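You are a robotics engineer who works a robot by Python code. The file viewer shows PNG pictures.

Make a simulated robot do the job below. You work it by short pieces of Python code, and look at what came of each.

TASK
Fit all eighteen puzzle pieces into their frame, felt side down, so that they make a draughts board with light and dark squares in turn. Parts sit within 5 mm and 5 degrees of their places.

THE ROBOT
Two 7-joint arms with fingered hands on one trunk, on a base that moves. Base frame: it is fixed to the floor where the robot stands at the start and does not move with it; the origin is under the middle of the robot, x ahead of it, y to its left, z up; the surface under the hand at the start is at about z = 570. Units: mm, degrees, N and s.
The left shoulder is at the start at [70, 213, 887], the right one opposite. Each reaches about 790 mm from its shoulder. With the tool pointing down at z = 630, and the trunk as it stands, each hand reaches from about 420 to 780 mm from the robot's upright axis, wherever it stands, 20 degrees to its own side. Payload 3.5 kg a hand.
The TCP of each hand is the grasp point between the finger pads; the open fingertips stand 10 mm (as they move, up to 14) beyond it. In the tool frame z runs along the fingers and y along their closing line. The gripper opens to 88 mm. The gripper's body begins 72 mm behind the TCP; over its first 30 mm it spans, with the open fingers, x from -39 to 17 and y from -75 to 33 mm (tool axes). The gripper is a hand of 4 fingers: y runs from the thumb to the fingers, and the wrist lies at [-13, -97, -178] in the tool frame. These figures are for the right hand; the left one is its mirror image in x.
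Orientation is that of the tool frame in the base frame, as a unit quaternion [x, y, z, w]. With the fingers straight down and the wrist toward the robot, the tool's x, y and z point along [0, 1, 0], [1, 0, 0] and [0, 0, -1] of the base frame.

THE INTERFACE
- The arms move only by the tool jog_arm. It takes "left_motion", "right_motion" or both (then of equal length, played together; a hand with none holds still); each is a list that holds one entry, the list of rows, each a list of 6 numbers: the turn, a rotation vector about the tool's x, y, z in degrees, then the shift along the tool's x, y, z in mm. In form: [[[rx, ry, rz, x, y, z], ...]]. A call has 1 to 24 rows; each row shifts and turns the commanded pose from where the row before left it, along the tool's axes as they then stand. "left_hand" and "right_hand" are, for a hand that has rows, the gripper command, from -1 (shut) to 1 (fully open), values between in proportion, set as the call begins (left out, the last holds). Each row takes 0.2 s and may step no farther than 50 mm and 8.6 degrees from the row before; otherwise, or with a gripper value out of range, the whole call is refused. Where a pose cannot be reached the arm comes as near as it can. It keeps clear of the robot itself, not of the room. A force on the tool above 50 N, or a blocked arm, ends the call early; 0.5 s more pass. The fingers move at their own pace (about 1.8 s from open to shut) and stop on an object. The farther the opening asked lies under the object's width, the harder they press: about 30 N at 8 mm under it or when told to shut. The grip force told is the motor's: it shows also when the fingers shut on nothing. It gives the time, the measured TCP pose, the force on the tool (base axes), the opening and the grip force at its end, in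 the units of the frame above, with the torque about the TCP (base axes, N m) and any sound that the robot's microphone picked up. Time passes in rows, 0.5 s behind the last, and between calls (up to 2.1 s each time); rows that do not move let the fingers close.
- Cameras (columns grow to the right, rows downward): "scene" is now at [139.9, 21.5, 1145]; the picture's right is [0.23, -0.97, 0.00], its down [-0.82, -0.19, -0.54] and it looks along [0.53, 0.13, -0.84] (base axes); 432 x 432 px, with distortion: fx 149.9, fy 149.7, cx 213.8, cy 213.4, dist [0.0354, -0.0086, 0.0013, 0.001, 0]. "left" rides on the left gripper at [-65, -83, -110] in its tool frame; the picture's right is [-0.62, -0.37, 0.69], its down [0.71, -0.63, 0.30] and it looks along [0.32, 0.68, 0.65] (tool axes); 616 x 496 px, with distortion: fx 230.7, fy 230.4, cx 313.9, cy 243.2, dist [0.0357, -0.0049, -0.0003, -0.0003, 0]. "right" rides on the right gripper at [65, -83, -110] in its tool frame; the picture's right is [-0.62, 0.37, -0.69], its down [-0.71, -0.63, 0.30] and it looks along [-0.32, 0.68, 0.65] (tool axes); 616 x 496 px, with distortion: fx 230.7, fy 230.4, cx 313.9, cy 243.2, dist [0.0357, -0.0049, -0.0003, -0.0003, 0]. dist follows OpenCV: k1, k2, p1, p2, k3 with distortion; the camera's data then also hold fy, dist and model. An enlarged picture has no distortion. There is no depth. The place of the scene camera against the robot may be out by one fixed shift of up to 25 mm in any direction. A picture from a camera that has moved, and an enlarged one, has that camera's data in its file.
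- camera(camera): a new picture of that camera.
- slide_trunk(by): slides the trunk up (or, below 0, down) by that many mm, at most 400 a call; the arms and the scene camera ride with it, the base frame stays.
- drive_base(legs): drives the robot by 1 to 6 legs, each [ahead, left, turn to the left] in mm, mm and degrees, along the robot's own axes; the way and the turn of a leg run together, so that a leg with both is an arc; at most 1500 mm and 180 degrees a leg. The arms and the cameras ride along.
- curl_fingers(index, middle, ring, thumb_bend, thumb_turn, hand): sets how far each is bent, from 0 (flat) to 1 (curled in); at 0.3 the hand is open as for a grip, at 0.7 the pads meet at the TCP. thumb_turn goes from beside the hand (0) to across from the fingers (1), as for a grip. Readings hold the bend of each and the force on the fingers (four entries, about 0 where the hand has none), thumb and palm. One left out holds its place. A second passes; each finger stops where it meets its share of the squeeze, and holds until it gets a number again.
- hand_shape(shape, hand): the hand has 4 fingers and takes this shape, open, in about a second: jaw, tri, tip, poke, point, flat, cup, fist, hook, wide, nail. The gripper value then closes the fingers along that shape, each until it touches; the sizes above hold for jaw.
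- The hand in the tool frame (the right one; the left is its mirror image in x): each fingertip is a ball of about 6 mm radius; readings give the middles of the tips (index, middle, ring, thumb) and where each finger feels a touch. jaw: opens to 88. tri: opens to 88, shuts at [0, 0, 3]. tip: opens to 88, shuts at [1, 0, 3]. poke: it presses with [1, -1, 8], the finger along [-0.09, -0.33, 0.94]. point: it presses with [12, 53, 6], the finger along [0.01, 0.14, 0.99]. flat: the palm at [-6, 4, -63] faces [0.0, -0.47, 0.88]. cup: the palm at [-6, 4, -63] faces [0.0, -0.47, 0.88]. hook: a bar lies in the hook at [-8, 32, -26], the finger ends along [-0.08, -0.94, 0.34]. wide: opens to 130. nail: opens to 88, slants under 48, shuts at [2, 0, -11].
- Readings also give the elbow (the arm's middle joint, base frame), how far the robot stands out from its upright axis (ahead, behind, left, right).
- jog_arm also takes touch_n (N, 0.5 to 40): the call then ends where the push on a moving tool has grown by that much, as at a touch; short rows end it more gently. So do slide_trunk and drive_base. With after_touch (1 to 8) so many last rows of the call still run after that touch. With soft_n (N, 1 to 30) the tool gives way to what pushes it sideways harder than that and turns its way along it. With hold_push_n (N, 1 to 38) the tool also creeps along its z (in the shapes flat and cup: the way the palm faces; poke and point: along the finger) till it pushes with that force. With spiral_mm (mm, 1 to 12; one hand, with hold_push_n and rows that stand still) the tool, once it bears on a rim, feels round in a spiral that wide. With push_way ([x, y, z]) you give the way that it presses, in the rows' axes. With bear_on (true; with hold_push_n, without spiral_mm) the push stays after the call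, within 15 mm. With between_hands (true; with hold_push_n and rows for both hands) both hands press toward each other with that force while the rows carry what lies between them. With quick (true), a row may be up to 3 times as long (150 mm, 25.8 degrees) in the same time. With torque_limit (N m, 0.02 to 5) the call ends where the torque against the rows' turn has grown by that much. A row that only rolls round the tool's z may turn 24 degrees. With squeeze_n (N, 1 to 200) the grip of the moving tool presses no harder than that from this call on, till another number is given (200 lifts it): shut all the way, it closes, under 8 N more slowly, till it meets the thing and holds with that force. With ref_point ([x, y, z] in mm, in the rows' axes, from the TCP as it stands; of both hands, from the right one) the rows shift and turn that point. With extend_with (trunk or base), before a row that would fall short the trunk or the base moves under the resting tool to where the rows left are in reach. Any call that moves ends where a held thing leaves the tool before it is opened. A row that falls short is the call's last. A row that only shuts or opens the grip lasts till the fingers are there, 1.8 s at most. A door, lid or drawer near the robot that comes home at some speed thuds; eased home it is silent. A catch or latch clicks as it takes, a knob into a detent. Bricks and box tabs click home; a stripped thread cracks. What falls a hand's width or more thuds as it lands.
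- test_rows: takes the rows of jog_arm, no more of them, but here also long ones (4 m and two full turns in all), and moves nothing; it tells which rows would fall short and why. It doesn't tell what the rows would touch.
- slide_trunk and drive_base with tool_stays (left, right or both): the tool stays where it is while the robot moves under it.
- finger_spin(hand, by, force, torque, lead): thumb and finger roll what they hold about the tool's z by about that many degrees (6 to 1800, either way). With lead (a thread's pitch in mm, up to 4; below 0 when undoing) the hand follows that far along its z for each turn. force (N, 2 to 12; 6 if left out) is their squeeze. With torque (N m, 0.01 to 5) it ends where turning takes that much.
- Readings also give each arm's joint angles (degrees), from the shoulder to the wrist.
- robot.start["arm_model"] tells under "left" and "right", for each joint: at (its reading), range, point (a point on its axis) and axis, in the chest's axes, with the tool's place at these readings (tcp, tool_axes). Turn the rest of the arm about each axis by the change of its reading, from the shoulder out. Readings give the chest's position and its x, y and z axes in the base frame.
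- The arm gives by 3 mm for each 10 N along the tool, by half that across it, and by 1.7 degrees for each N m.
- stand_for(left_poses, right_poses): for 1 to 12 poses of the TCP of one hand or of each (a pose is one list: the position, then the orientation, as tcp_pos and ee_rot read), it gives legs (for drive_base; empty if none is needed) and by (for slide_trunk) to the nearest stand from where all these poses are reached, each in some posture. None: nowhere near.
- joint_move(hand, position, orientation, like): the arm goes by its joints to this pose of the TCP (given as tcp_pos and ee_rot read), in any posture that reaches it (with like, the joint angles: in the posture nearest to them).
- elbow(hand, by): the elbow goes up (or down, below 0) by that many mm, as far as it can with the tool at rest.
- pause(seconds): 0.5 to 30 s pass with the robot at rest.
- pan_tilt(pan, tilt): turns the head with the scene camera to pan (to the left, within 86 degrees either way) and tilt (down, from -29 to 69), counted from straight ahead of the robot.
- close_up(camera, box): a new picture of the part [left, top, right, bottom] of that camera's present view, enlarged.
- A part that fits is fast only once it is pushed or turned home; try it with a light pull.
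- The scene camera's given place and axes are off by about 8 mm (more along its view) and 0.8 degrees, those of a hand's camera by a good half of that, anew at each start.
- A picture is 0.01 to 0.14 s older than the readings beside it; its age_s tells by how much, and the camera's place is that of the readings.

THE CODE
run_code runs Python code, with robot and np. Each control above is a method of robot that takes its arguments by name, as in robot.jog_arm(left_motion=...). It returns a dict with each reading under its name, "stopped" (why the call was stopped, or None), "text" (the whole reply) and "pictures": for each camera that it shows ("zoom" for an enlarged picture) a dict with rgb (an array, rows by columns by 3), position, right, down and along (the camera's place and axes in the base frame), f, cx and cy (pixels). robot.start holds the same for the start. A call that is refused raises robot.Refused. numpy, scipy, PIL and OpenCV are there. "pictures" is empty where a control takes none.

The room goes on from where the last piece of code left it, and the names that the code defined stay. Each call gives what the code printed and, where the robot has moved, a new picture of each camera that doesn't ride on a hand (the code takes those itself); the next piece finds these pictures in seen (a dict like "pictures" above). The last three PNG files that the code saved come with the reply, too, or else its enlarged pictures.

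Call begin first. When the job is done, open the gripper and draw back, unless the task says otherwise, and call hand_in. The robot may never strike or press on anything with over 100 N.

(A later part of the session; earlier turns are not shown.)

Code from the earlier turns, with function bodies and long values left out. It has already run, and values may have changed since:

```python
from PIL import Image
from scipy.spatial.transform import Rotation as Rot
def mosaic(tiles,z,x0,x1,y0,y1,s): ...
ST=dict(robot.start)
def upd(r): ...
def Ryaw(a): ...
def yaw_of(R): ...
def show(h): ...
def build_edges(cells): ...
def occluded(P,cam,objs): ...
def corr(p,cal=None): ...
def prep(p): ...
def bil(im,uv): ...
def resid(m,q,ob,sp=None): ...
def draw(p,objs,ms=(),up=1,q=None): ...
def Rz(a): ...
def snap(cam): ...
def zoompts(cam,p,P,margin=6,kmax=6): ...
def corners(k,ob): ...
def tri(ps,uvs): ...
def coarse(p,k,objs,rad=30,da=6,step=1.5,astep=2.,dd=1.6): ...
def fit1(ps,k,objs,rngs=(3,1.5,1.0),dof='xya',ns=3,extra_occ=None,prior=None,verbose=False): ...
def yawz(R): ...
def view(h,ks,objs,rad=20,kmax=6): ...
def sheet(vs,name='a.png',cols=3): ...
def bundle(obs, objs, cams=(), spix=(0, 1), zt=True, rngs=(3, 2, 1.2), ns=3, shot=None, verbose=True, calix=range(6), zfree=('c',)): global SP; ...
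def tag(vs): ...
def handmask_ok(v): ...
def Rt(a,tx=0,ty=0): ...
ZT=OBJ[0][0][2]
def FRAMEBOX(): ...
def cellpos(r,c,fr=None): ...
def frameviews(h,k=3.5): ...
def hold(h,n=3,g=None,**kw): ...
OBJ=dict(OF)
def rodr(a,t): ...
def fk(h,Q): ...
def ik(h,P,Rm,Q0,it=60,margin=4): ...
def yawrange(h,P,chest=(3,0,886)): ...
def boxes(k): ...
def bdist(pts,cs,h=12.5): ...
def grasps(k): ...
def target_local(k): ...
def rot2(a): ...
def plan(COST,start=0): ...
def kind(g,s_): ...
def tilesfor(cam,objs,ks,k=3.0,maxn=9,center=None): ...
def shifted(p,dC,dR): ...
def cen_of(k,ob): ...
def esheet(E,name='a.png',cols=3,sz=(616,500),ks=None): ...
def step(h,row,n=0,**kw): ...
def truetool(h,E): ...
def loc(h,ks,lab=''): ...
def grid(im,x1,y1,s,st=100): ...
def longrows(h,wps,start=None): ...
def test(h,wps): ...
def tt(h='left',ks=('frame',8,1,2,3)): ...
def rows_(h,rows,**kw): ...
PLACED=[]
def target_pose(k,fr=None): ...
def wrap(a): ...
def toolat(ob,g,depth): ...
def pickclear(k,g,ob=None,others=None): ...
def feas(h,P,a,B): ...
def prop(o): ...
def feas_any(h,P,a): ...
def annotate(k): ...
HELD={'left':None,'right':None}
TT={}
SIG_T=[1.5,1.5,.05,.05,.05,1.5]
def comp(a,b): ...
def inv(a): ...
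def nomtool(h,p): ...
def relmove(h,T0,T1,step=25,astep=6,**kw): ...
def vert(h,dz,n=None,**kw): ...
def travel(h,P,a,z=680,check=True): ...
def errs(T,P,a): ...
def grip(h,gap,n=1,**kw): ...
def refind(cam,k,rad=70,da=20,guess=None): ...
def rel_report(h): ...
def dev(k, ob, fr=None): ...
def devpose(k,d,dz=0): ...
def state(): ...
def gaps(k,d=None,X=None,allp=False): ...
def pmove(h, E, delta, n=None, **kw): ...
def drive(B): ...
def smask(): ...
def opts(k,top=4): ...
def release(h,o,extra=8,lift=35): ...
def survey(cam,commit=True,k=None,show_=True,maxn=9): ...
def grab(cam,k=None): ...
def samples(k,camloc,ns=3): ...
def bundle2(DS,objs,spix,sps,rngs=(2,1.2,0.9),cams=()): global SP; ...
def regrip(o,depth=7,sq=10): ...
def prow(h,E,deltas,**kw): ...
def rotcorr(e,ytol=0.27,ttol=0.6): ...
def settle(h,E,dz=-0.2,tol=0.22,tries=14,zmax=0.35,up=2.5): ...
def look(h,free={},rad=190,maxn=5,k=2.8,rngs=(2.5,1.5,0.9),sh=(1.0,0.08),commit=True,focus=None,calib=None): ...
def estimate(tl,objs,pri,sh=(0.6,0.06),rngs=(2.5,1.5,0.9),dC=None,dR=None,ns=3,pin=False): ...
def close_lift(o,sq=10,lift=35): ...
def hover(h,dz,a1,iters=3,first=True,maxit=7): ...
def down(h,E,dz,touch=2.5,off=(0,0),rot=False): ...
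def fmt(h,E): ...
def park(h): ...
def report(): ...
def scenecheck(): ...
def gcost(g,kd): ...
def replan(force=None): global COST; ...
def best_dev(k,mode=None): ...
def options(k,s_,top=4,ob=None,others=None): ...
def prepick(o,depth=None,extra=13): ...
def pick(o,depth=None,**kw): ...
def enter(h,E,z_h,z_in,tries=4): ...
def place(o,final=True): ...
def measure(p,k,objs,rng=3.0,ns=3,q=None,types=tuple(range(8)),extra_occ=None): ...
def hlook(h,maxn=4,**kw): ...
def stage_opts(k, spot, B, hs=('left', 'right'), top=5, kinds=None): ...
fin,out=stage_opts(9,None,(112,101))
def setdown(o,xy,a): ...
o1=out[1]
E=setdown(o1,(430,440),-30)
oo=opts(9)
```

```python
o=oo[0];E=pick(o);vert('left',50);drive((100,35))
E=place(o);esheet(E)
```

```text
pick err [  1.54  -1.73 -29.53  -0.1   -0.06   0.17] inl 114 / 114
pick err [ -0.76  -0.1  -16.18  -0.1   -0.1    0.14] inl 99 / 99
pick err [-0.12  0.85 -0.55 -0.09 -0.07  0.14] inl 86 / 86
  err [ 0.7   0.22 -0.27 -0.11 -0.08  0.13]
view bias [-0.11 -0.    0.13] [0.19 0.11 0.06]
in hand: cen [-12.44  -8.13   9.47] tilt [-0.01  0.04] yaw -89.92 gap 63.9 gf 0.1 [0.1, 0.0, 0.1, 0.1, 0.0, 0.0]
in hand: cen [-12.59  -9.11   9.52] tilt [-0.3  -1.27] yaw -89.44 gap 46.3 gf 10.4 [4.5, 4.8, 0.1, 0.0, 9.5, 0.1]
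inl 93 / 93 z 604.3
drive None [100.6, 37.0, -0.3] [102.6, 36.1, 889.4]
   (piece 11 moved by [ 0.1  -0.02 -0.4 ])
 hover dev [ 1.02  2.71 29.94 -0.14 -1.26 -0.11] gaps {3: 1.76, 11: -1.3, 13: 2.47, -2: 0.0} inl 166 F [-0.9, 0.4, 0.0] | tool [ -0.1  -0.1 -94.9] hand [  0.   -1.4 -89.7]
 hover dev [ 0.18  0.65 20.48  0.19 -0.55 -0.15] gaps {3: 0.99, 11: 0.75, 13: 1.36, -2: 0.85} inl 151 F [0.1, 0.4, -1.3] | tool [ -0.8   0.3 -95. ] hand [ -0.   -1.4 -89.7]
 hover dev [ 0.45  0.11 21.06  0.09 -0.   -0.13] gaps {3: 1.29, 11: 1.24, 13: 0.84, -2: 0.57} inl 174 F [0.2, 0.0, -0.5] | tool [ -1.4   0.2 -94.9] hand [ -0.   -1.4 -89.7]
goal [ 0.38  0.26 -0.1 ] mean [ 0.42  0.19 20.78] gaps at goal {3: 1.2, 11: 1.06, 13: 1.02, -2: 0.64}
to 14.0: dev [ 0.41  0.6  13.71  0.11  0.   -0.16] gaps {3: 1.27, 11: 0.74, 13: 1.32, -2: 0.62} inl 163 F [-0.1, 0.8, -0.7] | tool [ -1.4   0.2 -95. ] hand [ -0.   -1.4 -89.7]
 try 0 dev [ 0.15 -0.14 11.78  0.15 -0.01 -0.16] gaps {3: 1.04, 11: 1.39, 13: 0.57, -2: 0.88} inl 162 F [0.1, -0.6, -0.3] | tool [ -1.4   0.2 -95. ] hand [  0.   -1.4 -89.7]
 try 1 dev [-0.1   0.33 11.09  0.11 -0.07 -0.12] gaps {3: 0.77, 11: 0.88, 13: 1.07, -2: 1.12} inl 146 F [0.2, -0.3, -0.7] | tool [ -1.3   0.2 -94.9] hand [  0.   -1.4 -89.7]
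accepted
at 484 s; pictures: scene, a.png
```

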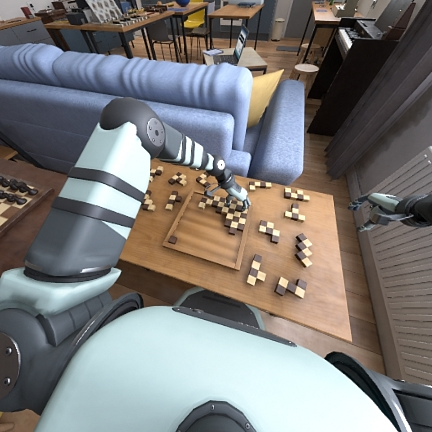

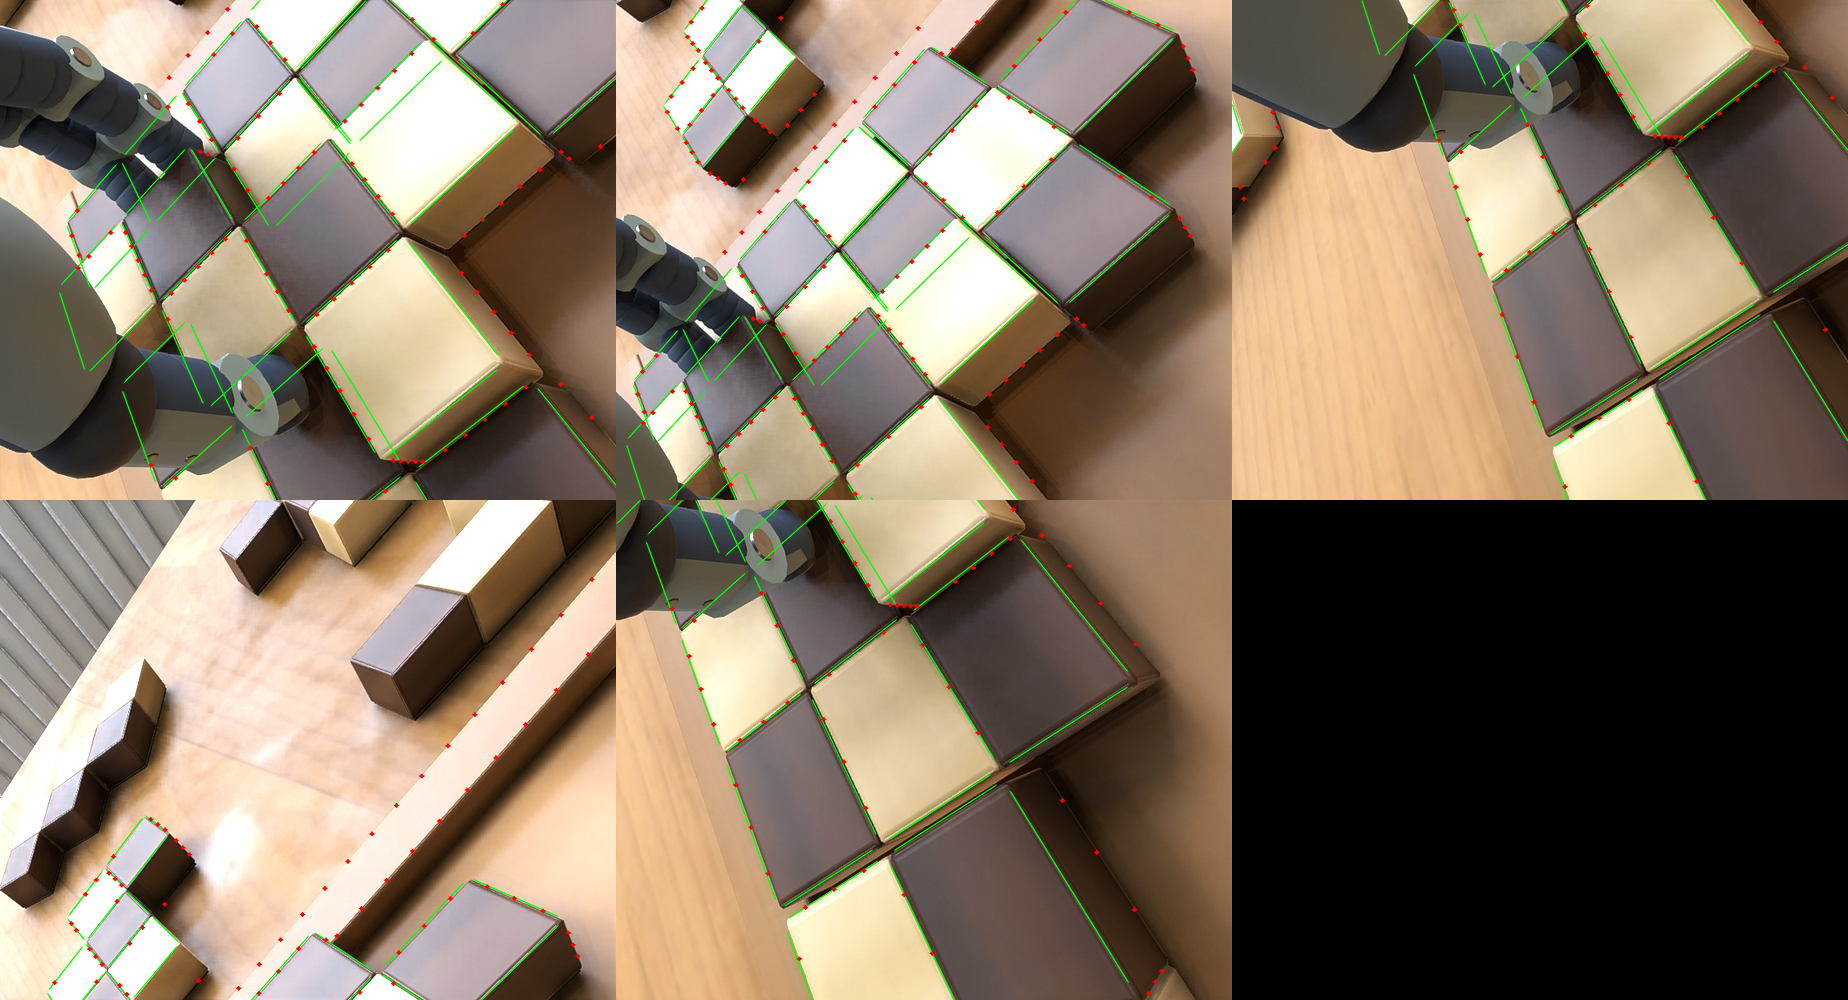

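```python
E=release('left',o);print([l for l in ST['text'].split('\n') if 'sound' in l]);esheet(E);Image.fromarray(E['p']['rgb']).save('b.png')
```

```text
free fit [ 1.05  0.11  0.18  0.16 -0.09 -0.66] flat fit [ 1.1   0.02  0.05  0.01 -0.02 -0.67] inl 76 / 76 sd [0.1  0.1  0.07]
gaps {3: 1.76, 11: 0.46, 13: 0.27, -2: 0.02}
[]
at 488 s; pictures: scene, a.png, b.png
```

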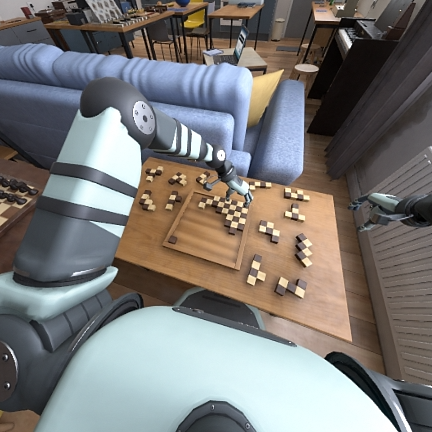

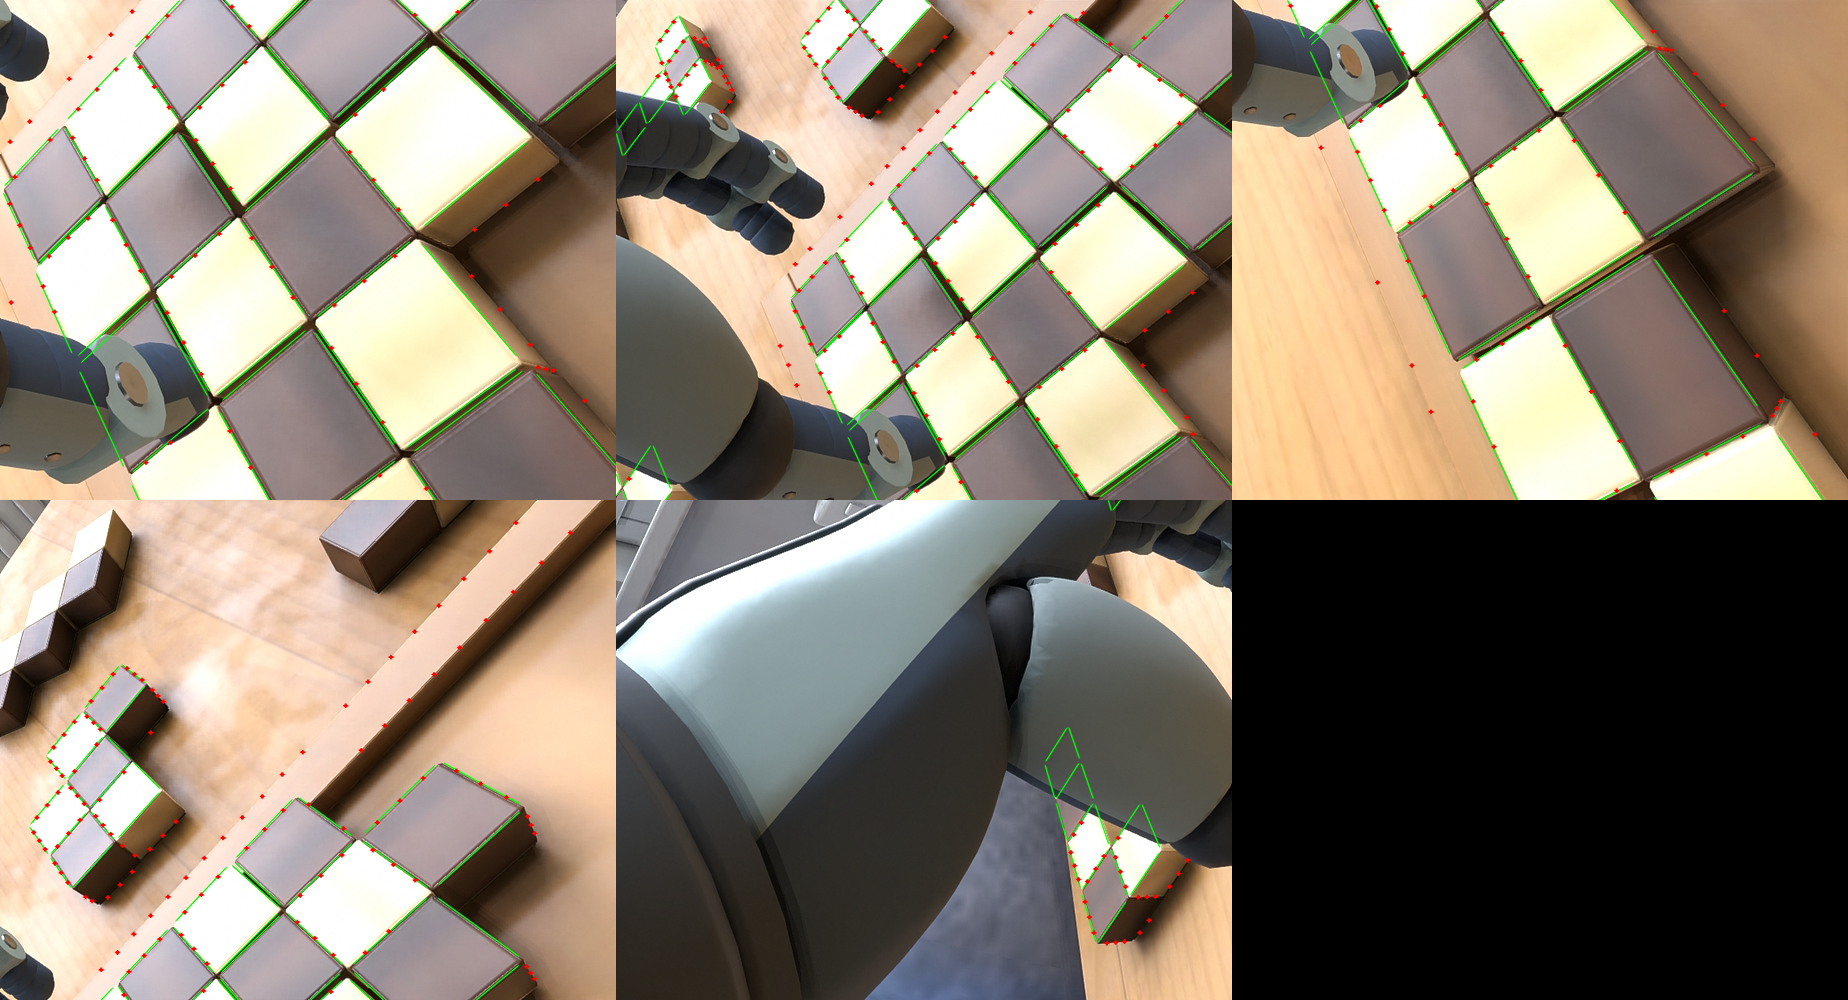

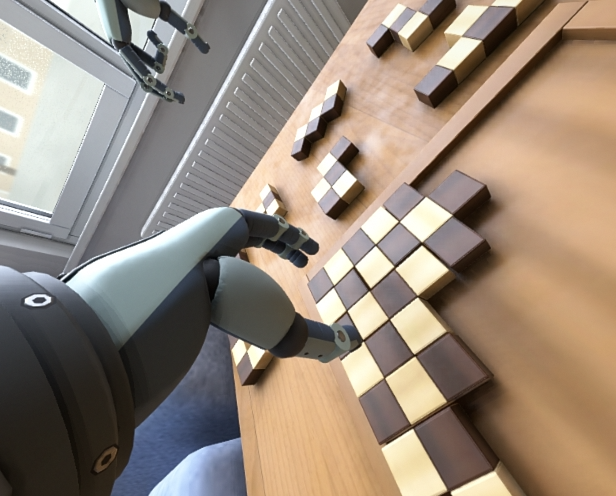

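```python
def survey(cam='scene',commit=True,k=None,show_=True,maxn=9):
    objs={j:OBJ[j] for j in OBJ if not any(v and v[0]==j for v in HELD.values())}
    pri={'frame':None,'c':[.3,.3,.5,.05,.05,.2]};pri.update({j:[1,1,.1,.05,.05,1] for j in PLACED})
    p,tl=tilesfor(cam,objs,list(pri),k=k or (6 if cam=='scene' else 4),maxn=maxn)
    E=estimate(tl,objs,pri,sh=(2.5,0.15),rngs=(3,2,1.3,0.9));E['p']=p
    print(cam,'dC',E['dC'].round(2),'frame inl',E['inl']['frame']);s_=''
    for j in PLACED:
        d0=dev(j,OBJ[j])[[0,1,5]];d1=dev(j,E['objs'][j])[[0,1,5]];s=E['sd'][j][[0,1,5]]
        s_+='%d:%s(%d)%s  '%(j,d1.round(2),E['inl'][j],'!' if abs(d1-d0).max()>0.4 else '')
        if commit and E['inl'][j]>=15:
            K=np.where(abs(d1-d0)>0.6,1,np.clip(0.2**2/(0.2**2+(1.5*s)**2),0,.7));OBJ[j]=devpose(j,d0+K*(d1-d0))
    if show_:print(s_)
    return E
park('left');E=survey()
oo=opts(8);o=oo[0]
E=pick(o);vert('left',50);drive((0,0))
E=place(o);esheet(E)
```

```text
scene dC [-0.65  1.37 -0.43] frame inl 167
10:[0.85 0.94 0.17](76)  3:[-0.13  0.11 -0.74](58)  11:[0.96 0.4  0.06](56)  13:[-0.49  0.2   0.23](41)  9:[ 1.07  0.23 -0.61](74)  
   left rim cost 0.45 w 51 m 5.5 off 5 8 yaw 93->-95 cl 8 both [(0, 0)]
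   right rim cost 0.45 w 51 m 5.5 off 5 8 yaw 93->-95 cl 8 both ([(110, 200)], [(0, 200)])
   left rim cost 0.48 w 51 m 3.5 off 3 8 yaw 93->-95 cl 7 both [(0, 0)]
   right rim cost 0.48 w 51 m 3.5 off 3 8 yaw 93->-95 cl 7 both ([(110, 200)], [(0, 200)])
pick err [ -2.84   0.14 -32.53   0.01   0.15   0.07] inl 128 / 128
pick err [  0.74  -1.18 -15.51  -0.03   0.12  -0.45] inl 139 / 139
pick err [ 0.19 -0.15  0.72 -0.13  0.    0.32] inl 82 / 82
  err [-0.14  0.88 -0.4  -0.08 -0.05  0.22]
view bias [-0.04  0.05 -0.14] [ 0.66 -0.33 -0.4 ]
in hand: cen [5.47 8.56 9.47] tilt [0.03 0.05] yaw -89.78 gap 61.9 gf 0.0 [0.1, 0.0, 0.0, 0.1, 0.1, 0.1]
in hand: cen [5.03 7.84 8.69] tilt [ 0.39 -1.22] yaw -90.54 gap 45.5 gf 9.9 [4.9, 4.9, 0.0, 0.1, 9.9, 0.1]
inl 90 / 91 z 604.0
drive None [-3.8, -1.1, 0.0] [0.9, -3.2, 888.3]
 hover dev [-1.61  0.12 30.82  1.2   0.64 -0.2 ] gaps {3: 1.37, -2: 0.93} inl 102 F [0.3, -0.2, 0.5] | tool [ -0.2   0.2 -94.3] hand [  1.    0.4 -90.4]
 hover dev [-0.06  1.07 20.54  0.06  0.23  1.01] gaps {3: -0.67, -2: 1.21} inl 95 F [-0.5, 0.4, -0.1] | tool [  0.5  -1.  -94.4] hand [  1.    0.8 -89.1]
 hover dev [-1.31  0.01 20.47  0.12  0.38 -0.56] gaps {3: 1.76, -2: 0.49} inl 96 F [-0.4, 0.2, -0.3] | tool [  0.3  -0.9 -95.9] hand [  1.    0.8 -89.1]
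goal [-0.91  0.1  -0.45] mean [-1.11  0.06 20.49] gaps at goal {3: 1.32, -2: 0.68}
to 14.0: dev [-0.59 -0.25 14.12  0.15  0.33 -0.81] gaps {3: 1.06, -2: -0.0} inl 92 F [-0.7, -0.2, -0.6] | tool [  0.4  -0.9 -95.9] hand [  1.    0.9 -89.4]
to 11.5: dev [-0.65  0.12 10.99 -0.01  0.75 -1.16] gaps {3: 1.06, -2: 0.04} inl 85 F [-0.1, 0.4, -0.8] | tool [  0.3  -0.9 -95.4] hand [  0.9   1.2 -90.3]
to 5.5: dev [-0.02  1.08  5.28  0.19  0.61 -0.88] gaps {3: 0.45, -2: 1.25} inl 77 F [1.1, -0.8, -1.0] | tool [  0.3  -0.9 -95.4] hand [  1.1   1.  -90. ]
 try 0 dev [ 0.22 -0.43  3.07  0.11 -0.18  0.35] gaps {3: -0.07, -2: 0.27} inl 74 F [-0.1, 0.7, -0.2] | tool [  0.9  -1.2 -94.4] hand [  1.2   0.8 -89.8]
 try 1 dev [-0.45 -0.14  2.2   0.28 -0.14  0.55] gaps {3: 0.54, -2: 0.4} inl 77 F [-0.9, -0.4, -1.3] | tool [  0.9  -1.2 -94.3] hand [  1.4   0.9 -89.6]
 try 2 dev [-0.95 -0.29  2.55  0.52  0.02  0.42] gaps {3: 1.08, -2: 0.35} inl 81 F [0.6, 0.0, -0.5] | tool [  0.9  -1.1 -94.8] hand [  1.5   1.  -89.3]
 try 3 dev [-0.25  0.59  2.35  0.45  0.06 -0.22] gaps {3: 0.58, -2: 1.38} inl 88 F [-1.0, -0.7, -0.3] | tool [  0.8  -1.1 -95.4] hand [  1.4   0.9 -89.4]
 try 4 dev [ 0.35 -0.02  1.81  0.69  0.03  0.21] gaps {3: -0.16, -2: 0.8} inl 74 F [0.0, 1.2, -0.5] | tool [  0.8  -1.  -95.3] hand [  1.6   0.9 -89. ]
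 try 5 dev [-0.13  0.01  2.2   0.11 -0.14  0.39] gaps {3: 0.27, -2: 0.67} inl 85 F [0.0, 0.0, -0.4] | tool [  0.9  -1.5 -95.2] hand [  1.5   0.9 -88.9]
 try 6 dev [-0.63 -0.14  2.05  0.31 -0.14  0.63] gaps {3: 0.7, -2: 0.33} inl 78 F [-1.1, 0.8, 0.1] | tool [  0.9  -1.5 -95.2] hand [  1.7   0.9 -88.7]
 try 7 dev [-0.02  0.79  2.42  0.26  0.02 -0.11] gaps {3: 0.31, -2: 1.69} inl 85 F [-1.0, -0.3, -0.2] | tool [  0.7  -1.4 -95.7] hand [  1.6   0.9 -88.9]
 try 8 dev [-0.09 -0.26  2.18  0.25 -0.06  0.3 ] gaps {3: 0.31, -2: 0.49} inl 61 F [-1.0, 1.3, 0.3] | tool [  0.8  -1.4 -95.6] hand [  1.5   0.8 -88.6]
accepted
at 531 s; pictures: scene, a.png
```

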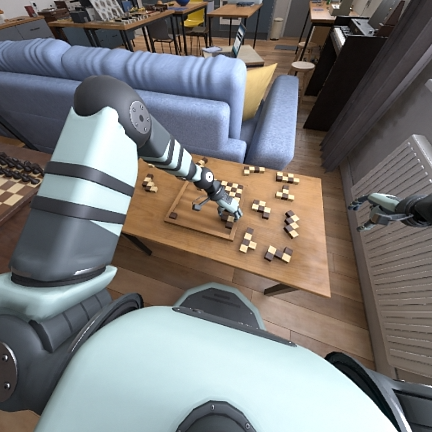

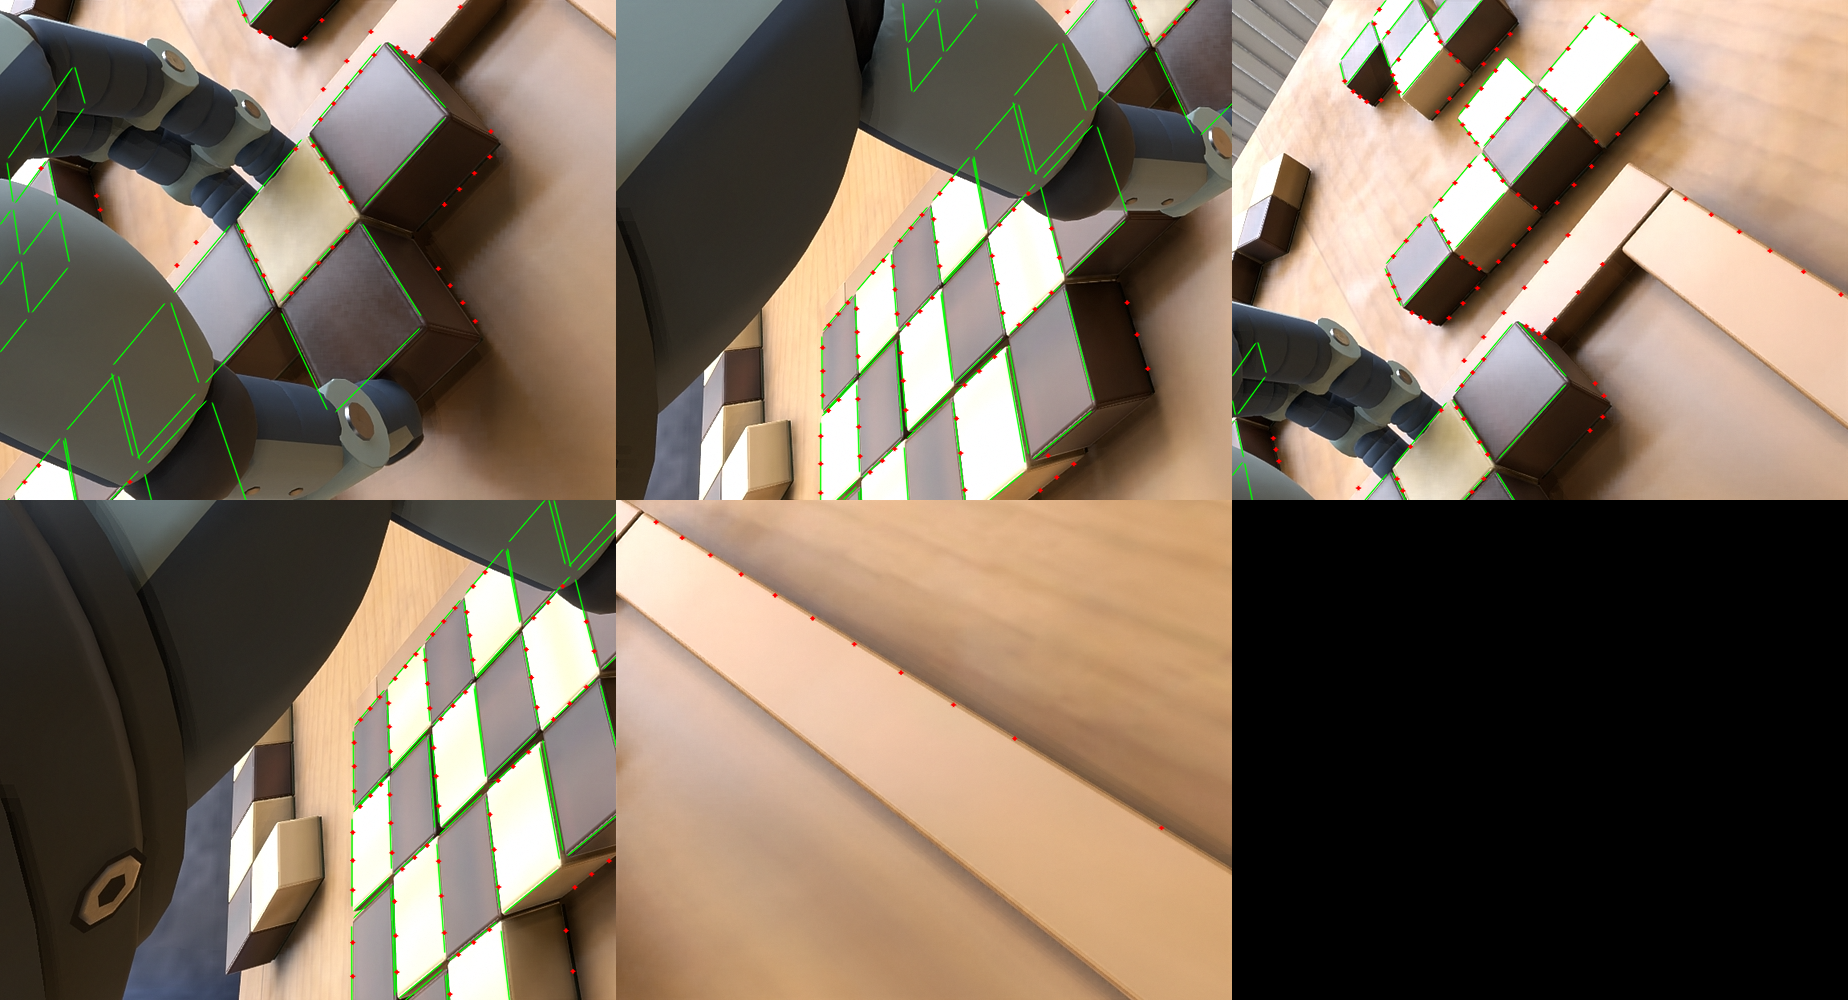

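```python
E=release('left',o);park('left');E=survey();order=replan()
def board(name='b.png',s=3.0):
    fr=OBJ['frame'];p,tl=tilesfor('scene',OBJ,['frame']+PLACED,k=6,maxn=9)
    c=fr[0];im=mosaic([corr(t) for t in tl],ZT+30,c[0]-170,c[0]+170,c[1]-170,c[1]+170,s);Image.fromarray(im).save(name)
board()
```

```text
free fit [ 0.14 -0.43  0.2   0.21 -0.03  0.01] flat fit [ 0.17 -0.5   0.09  0.02 -0.02  0.01] inl 78 / 78 sd [0.08 0.1  0.09]
gaps {3: 0.15, -2: 0.49}
scene dC [-0.54  2.21 -2.25] frame inl 245
10:[0.56 1.15 0.2 ](86)  3:[ 0.03  0.47 -0.08](41)!  11:[ 0.66  0.71 -0.03](72)  13:[-0.76  0.4   0.21](63)  9:[ 0.81  0.58 -0.68](83)  8:[ 0.46 -0.07 -0.11](44)!  
[1, 12, 15, 16, 17, 4, 2, 14, 0, 6, 5, 7] 10.053481537848711
next: {0: 0.75, 1: 0.0, 2: 0.71, 4: 0.91, 5: 0.38, 6: 1.77, 7: 1.11, 12: 0.07, 14: 1.88, 15: 0.0, 16: 1.57, 17: 0.0}
1 full w 25 m 3.0 off -26 -17 ang 270 rc [7.2 2. ] 0.98 ['left'] ['left']
12 full w 25 m 3.7 off 14 0 ang 0 rc [8.  4.2] 0.28 ['left', 'right'] ['right']
15 full w 51 m 3.2 off -13 -13 ang 0 rc [7.5 7. ] 0.33 ['left', 'right'] ['right']
16 drop w 51 m 3.2 off 10 -8 ang 0 rc [8.5 6. ] 0.21 ['left', 'right'] ['left', 'right']
17 full w 25 m 3.0 off -4 0 ang 0 rc [4.  0.8] 0.08 ['left', 'right'] ['right']
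4 rim w 25 m 12.0 off 0 -5 ang 90 rc [1.8 0. ] 0.01 ['left', 'right'] ['right']
2 drop w 25 m 3.7 off 14 16 ang 270 rc [1.2 1. ] 0.4 ['left'] ['left']
14 rim w 51 m 6.2 off -3 -9 ang 90 rc [6.1 0.5] 0.05 ['left', 'right'] ['right']
0 full w 25 m 3.0 off -26 -9 ang 270 rc [5.2 4. ] 0.87 ['left'] ['left']
6 full w 25 m 13.0 off -7 0 ang 270 rc [4.2 5. ] 0.05 ['left'] ['left']
5 drop w 25 m 6.0 off 8 -9 ang 90 rc [3. 3.] 0.1 ['right'] []
7 drop w 51 m 6.5 off 0 -4 ang 90 rc [4.8 6.5] 0.01 ['right'] []
at 539 s; pictures: scene, b.png
```

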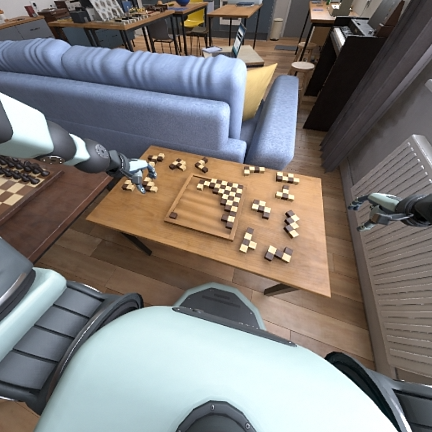

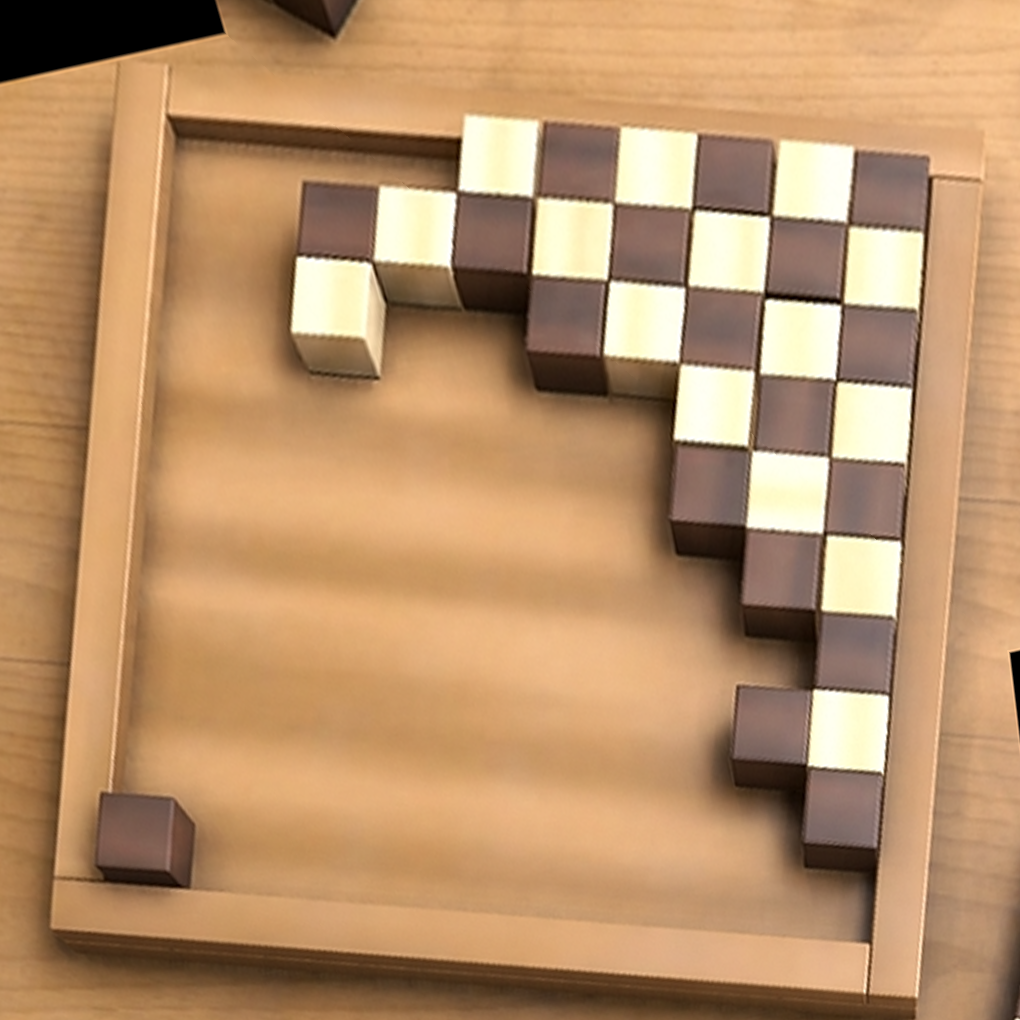

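```python
def survey(cam='scene',commit=True,k=None,show_=True,maxn=9):
    objs={j:OBJ[j] for j in OBJ if not any(v and v[0]==j for v in HELD.values())}
    pri={'frame':None,'c':[.3,.3,.5,.05,.05,.2]};pri.update({j:[1,1,.1,.05,.05,1] for j in PLACED})
    p,tl=tilesfor(cam,objs,list(pri),k=k or (6 if cam=='scene' else 4),maxn=maxn)
    E=estimate(tl,objs,pri,sh=(2.5,0.15),rngs=(3,2,1.3,0.9));E['p']=p
    D0={j:dev(j,OBJ[j])[[0,1,5]] for j in PLACED};D1={j:dev(j,E['objs'][j])[[0,1,5]] for j in PLACED}
    cm=np.median([D1[j]-D0[j] for j in PLACED if E['inl'][j]>=15],0)*[.8,.8,0];s_=''
    print(cam,'dC',E['dC'].round(2),'frame inl',E['inl']['frame'],'common',cm.round(2))
    for j in PLACED:
        d0=D0[j];d1=D1[j]-cm;s=E['sd'][j][[0,1,5]]
        s_+='%d:%s(%d)%s  '%(j,d1.round(2),E['inl'][j],'!' if abs(d1-d0).max()>0.4 else '')
        if commit and E['inl'][j]>=15:
            K=np.where(abs(d1-d0)>0.6,1,np.clip(0.2**2/(0.2**2+(1.5*s)**2),0,.7));OBJ[j]=devpose(j,d0+K*(d1-d0))
    if show_:print(s_)
    return E
drive((0,150))
oo=opts(15);o=oo[0]
E=pick(o)
E=place(o);esheet(E)
```

```text
drive None [2.1, 146.4, 0.0] [5.1, 149.4, 887.7]
   right full cost 0.33 w 51 m 3.2 off -13 -13 yaw -51->-5 cl 59 both [(0, 100), (0, 200), (-60, 100), (-60, 200)]
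   right full cost 0.58 w 51 m 3.5 off -20 -13 yaw -51->-5 cl 54 both [(0, 100), (0, 200), (-60, 100), (-60, 200)]
   right full cost 1.76 w 25 m 3.0 off -35 -26 yaw -51->-5 cl 53 both [(0, 100), (0, 200), (-60, 100), (-60, 200)]
   right full cost 1.80 w 51 m 1.2 off 15 13 yaw 129->175 cl 52 both [(0, 100)]
pick err [  1.49  -1.35 -30.87   0.14  -0.02   0.37] inl 73 / 73
pick err [ -0.4    0.87 -16.21   0.1   -0.06  -0.17] inl 68 / 69
pick err [-1.37  0.01 -0.63  0.14 -0.02 -0.12] inl 64 / 66
  err [-0.56 -0.5  -0.14  0.08  0.02 -0.17]
view bias [ 0.   -0.02 -0.02] [ 0.5   0.   -0.01]
in hand: cen [-13.71 -13.02   5.59] tilt [ 0.1  -0.09] yaw -0.15 gap 64.2 gf 0.1 [0.0, 0.0, 0.1, 0.0, 0.0, 0.0]
in hand: cen [-13.47 -14.23   6.19] tilt [-0.26 -2.2 ] yaw -0.20 gap 45.0 gf 9.5 [5.0, 5.0, 0.1, 0.1, 9.9, 0.0]
inl 72 / 72 z 605.5
 hover dev [ 0.51  2.86 27.01  2.92 -0.49  0.22] gaps {8: 0.59, -2: 1.51} inl 194 F [-0.1, 0.3, -0.7] | tool [ 0.1  0.6 -4.3] hand [-0.4 -2.3 -0. ]
 hover dev [ 0.51  0.4  21.58  0.61 -0.7  -0.16] gaps {8: 0.83, -2: 1.37} inl 195 F [0.5, 0.1, -0.5] | tool [ 0.1 -1.8 -4.8] hand [-0.5 -2.4  0.1]
 hover dev [-1.25  1.   21.67 -1.57  0.09 -0.3 ] gaps {8: 2.04, -2: -0.52} inl 187 F [-0.4, -0.8, -0.6] | tool [-0.4 -2.5 -4.8] hand [-0.1 -0.9 -0. ]
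 hover dev [-0.97 -0.3  21.24 -0.39  0.08 -0.33] gaps {8: 0.77, -2: -0.26} inl 148 F [0.1, 0.2, -0.8] | tool [-0.3 -1.2 -4.8] hand [-0.1 -0.9 -0. ]
goal [-0.23  0.49 -0.11] mean [-0.47  0.25 20.76] gaps at goal {8: 1.5, -2: 0.67}
to 14.0: dev [-0.52  0.13 14.97 -0.41 -0.01 -0.32] gaps {8: 1.21, -2: 0.19} inl 143 F [0.3, 0.0, -0.7] | tool [-0.2 -1.2 -4.9] hand [-0.2 -0.8  0. ]
to 11.5: dev [ 0.66  0.08 11.13 -0.39 -0.04 -0.23] gaps {8: 0.61, -2: 1.14} inl 136 F [-0.5, 0.2, -0.4] | tool [-0.3 -1.2 -4.8] hand [-0.2 -0.8  0.1]
to 5.5: dev [ 1.21  0.36  5.45 -0.35 -0.06 -0.17] gaps {8: 0.06, -2: 1.4} inl 117 F [-0.4, 0.7, -0.9] | tool [-0.3 -1.2 -4.8] hand [-0.2 -0.9  0.1]
to 1.5: dev [-0.21 -0.66  0.88 -0.26 -0.1   0.01] gaps {8: 0.63, -2: 0.33} inl 110 F [-0.4, 0.0, -0.1] | tool [-0.3 -1.2 -4.7] hand [-0.3 -0.9  0.2]
 try 0 dev [ 0.54 -0.23 -0.07 -0.17 -0.17 -0.07] gaps {8: 0.73, -2: 0.79} inl 113 F [-1.1, 0.8, 0.1] | tool [-0.3 -1.2 -4.8] hand [-0.3 -1.1  0.2]
 try 1 dev [-0.05 -1.08 -0.28 -0.05 -0.36  0.13] gaps {8: 0.19, -2: -0.17} inl 113 F [1.1, 0.6, 0.9] | tool [-0.2 -1.2 -4.7] hand [-0.5 -1.1  0.3]
 try 2 dev [ 0.28 -0.9   0.06 -0.16 -0.31  0.15] gaps {8: 0.37, -2: 0.01} inl 111 F [0.0, -0.2, -0.5] | tool [-0.2 -1.2 -4.7] hand [-0.4 -1.1  0.3]
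 try 3 dev [-0.28 -0.07 -0.11 -0.09 -0.4   0.06] gaps {8: 1.21, -2: 0.72} inl 105 F [0.6, -0.4, 0.6] | tool [-0.2 -1.2 -4.7] hand [-0.5 -1.1  0.2]
 try 4 dev [-0.1  -0.36 -0.23 -0.04 -0.49  0.08] gaps {8: 0.93, -2: 0.59} inl 102 F [0.3, 1.4, 1.6] | tool [-0.2 -1.2 -4.6] hand [-0.6 -1.1  0.2]
accepted
at 566 s; pictures: scene, a.png
```

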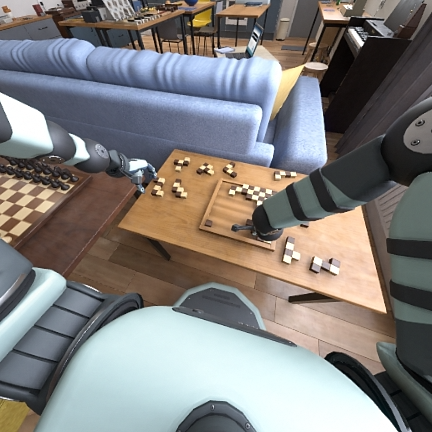

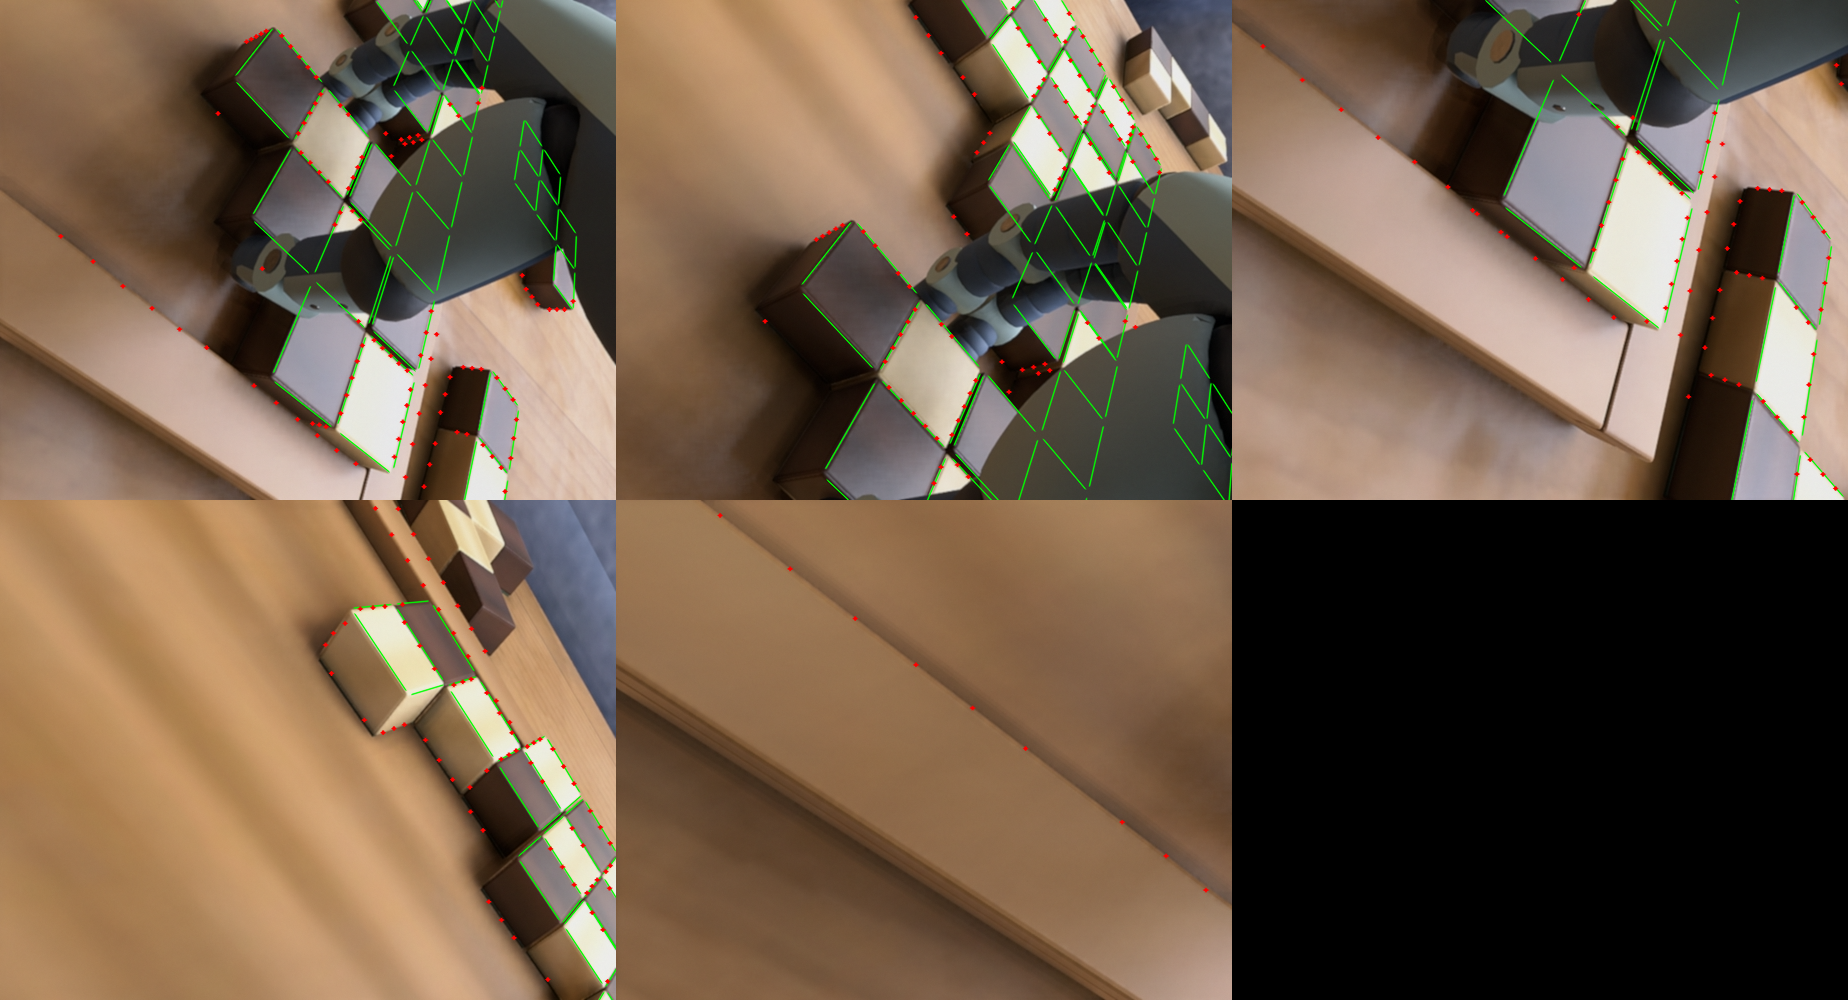

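```python
E=release('right',o);vert('right',40);drive((-10,200))
oo=opts(17);o=oo[0]
E=pick(o)
E=place(o);esheet(E)
```

```text
free fit [-0.05 -0.43 -0.48  0.28 -0.45  0.35] flat fit [-0.37 -0.1  -0.07  0.05 -0.02 -0.18] inl 74 / 74 sd [0.07 0.11 0.09]
gaps {8: 1.08, -2: 0.47}
drive None [-9.8, 204.1, 0.1] [-8.0, 205.4, 886.5]
   right full cost 0.08 w 25 m 3.0 off -4 0 yaw -19->-5 cl 70 both [(-60, 200)]
   right full cost 0.53 w 51 m 3.5 off -19 13 yaw -19->-5 cl 56 both [(-60, 200)]
   right full cost 0.56 w 51 m 4.5 off -20 13 yaw -19->-5 cl 55 both [(-60, 200)]
   right rim cost 1.44 w 51 m 4.2 off -25 13 yaw -19->-5 cl 50 both [(-60, 200)]
Traceback (most recent call last):
  File "code69", line 4, in <module>
    E=pick(o)
  File "code57", line 41, in pick
    prepick(o,depth,**kw);return close_lift(o)
    ~~~~~~~^^^^^^^^^^^^^^
  File "code57", line 22, in prepick
    travel(h,P+[0,0,32],a)
    ~~~~~~^^^^^^^^^^^^^^^^
  File "code31", line 54, in travel
    if 'every row is in reach' not in t:raise RuntimeError(t)
                                        ^^^^^^^^^^^^^^^^^^^^^
RuntimeError: right hand would fall short: row 4, 5 (row 4: joint 4 at its end (1 is at the shoulder); short by 67.0 mm and 3.0 degrees; another posture of the arm reaches the last pose; with extend_with the robot looks for a place from which the rows are in reach)
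right fingertips at the last pose, as now bent (base frame): [[381.0, -167.0, 613.0], [376.0, -180.0, 613.0], [343.0, -184.0, 662.0], [332.0, -157.0, 614.0]]
at 574 s; pictures: scene, 2398_zoom.png, 2399_zoom.png, 2400_zoom.png
```

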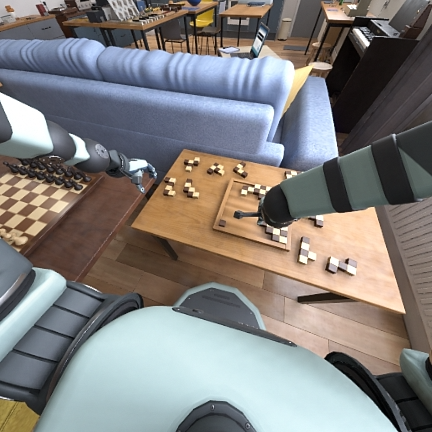

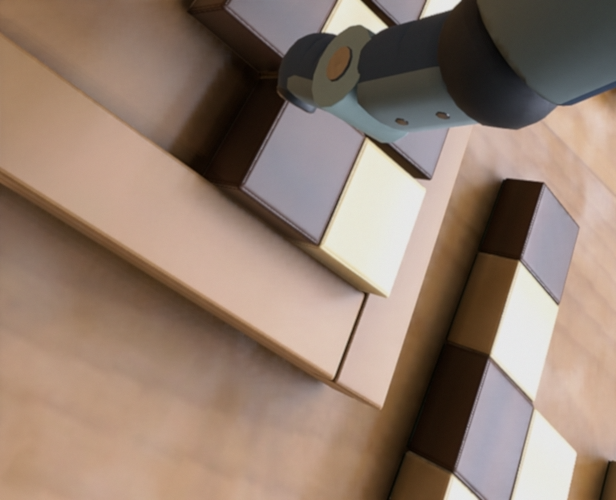

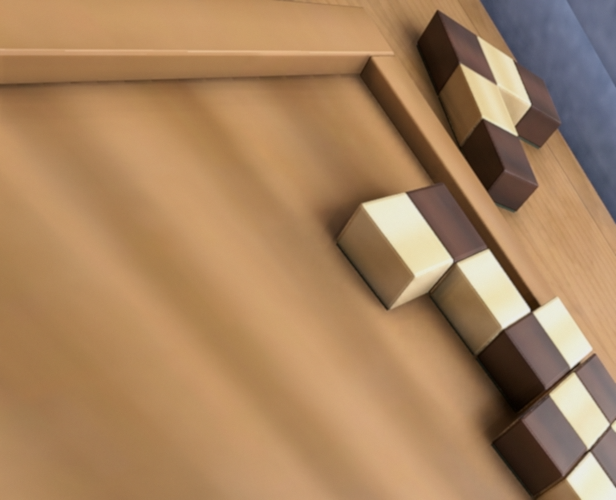

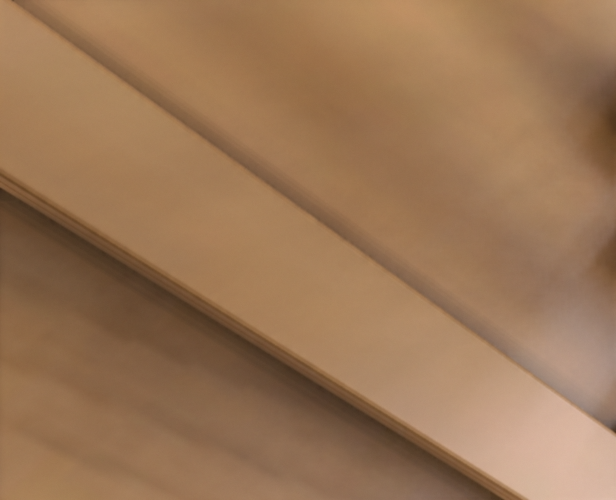

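```python
def trunk(by):
    r=upd(robot.slide_trunk(by=float(by)));TT.clear();print('trunk',r['stopped'],ST['chest position'])
trunk(100)
E=pick(o);vert('right',40)
print(test('right',[([450,-50,660],Ryaw(-10)),(o['P1']+[0,0,60],Ryaw(o['a1'])),(o['P1'],Ryaw(o['a1']))])['text'][:300]);show('right');esheet(E)
```

```text
trunk None [-6.4, 203.5, 988.1]
pick err [  0.51  -2.64 -31.29  -0.15  -0.12  -0.3 ] inl 63 / 63
pick err [  0.33   1.03 -16.23   0.15   0.26   0.15] inl 54 / 55
pick err [ 0.2   0.02 -0.68 -0.28  0.1   0.11] inl 45 / 45
view bias [-0.09  0.08  0.15] [-0.15  0.27 -0.09]
in hand: cen [-3.94  0.18  6.13] tilt [0.02 0.3 ] yaw 0.10 gap 38.3 gf 0.1 [0.1, 0.0, 0.0, 0.2, 0.1, 0.1]
in hand: cen [-3.83 -1.21  6.08] tilt [ 0.22 -0.56] yaw 0.09 gap 20.2 gf 10.4 [4.4, 4.5, 0.0, 0.0, 8.7, 0.0]
inl 47 / 47 z 604.2
every row is in reach
right fingertips at the last pose, as now bent (base frame): [[560.0, 235.0, 592.0], [559.0, 221.0, 592.0], [539.0, 208.0, 650.0], [527.0, 230.0, 593.0]]
right [ 355.4 -165.7  660.9] yaw -19.38 z-axis [-0.001  0.004 -1.   ] F [-0.6, -0.1, 0.2] gap 20.2 q [151.8, 68.8, -12.5, 134.3, 22.4, 43.6, -40.0]
at 588 s; pictures: scene, a.png
```

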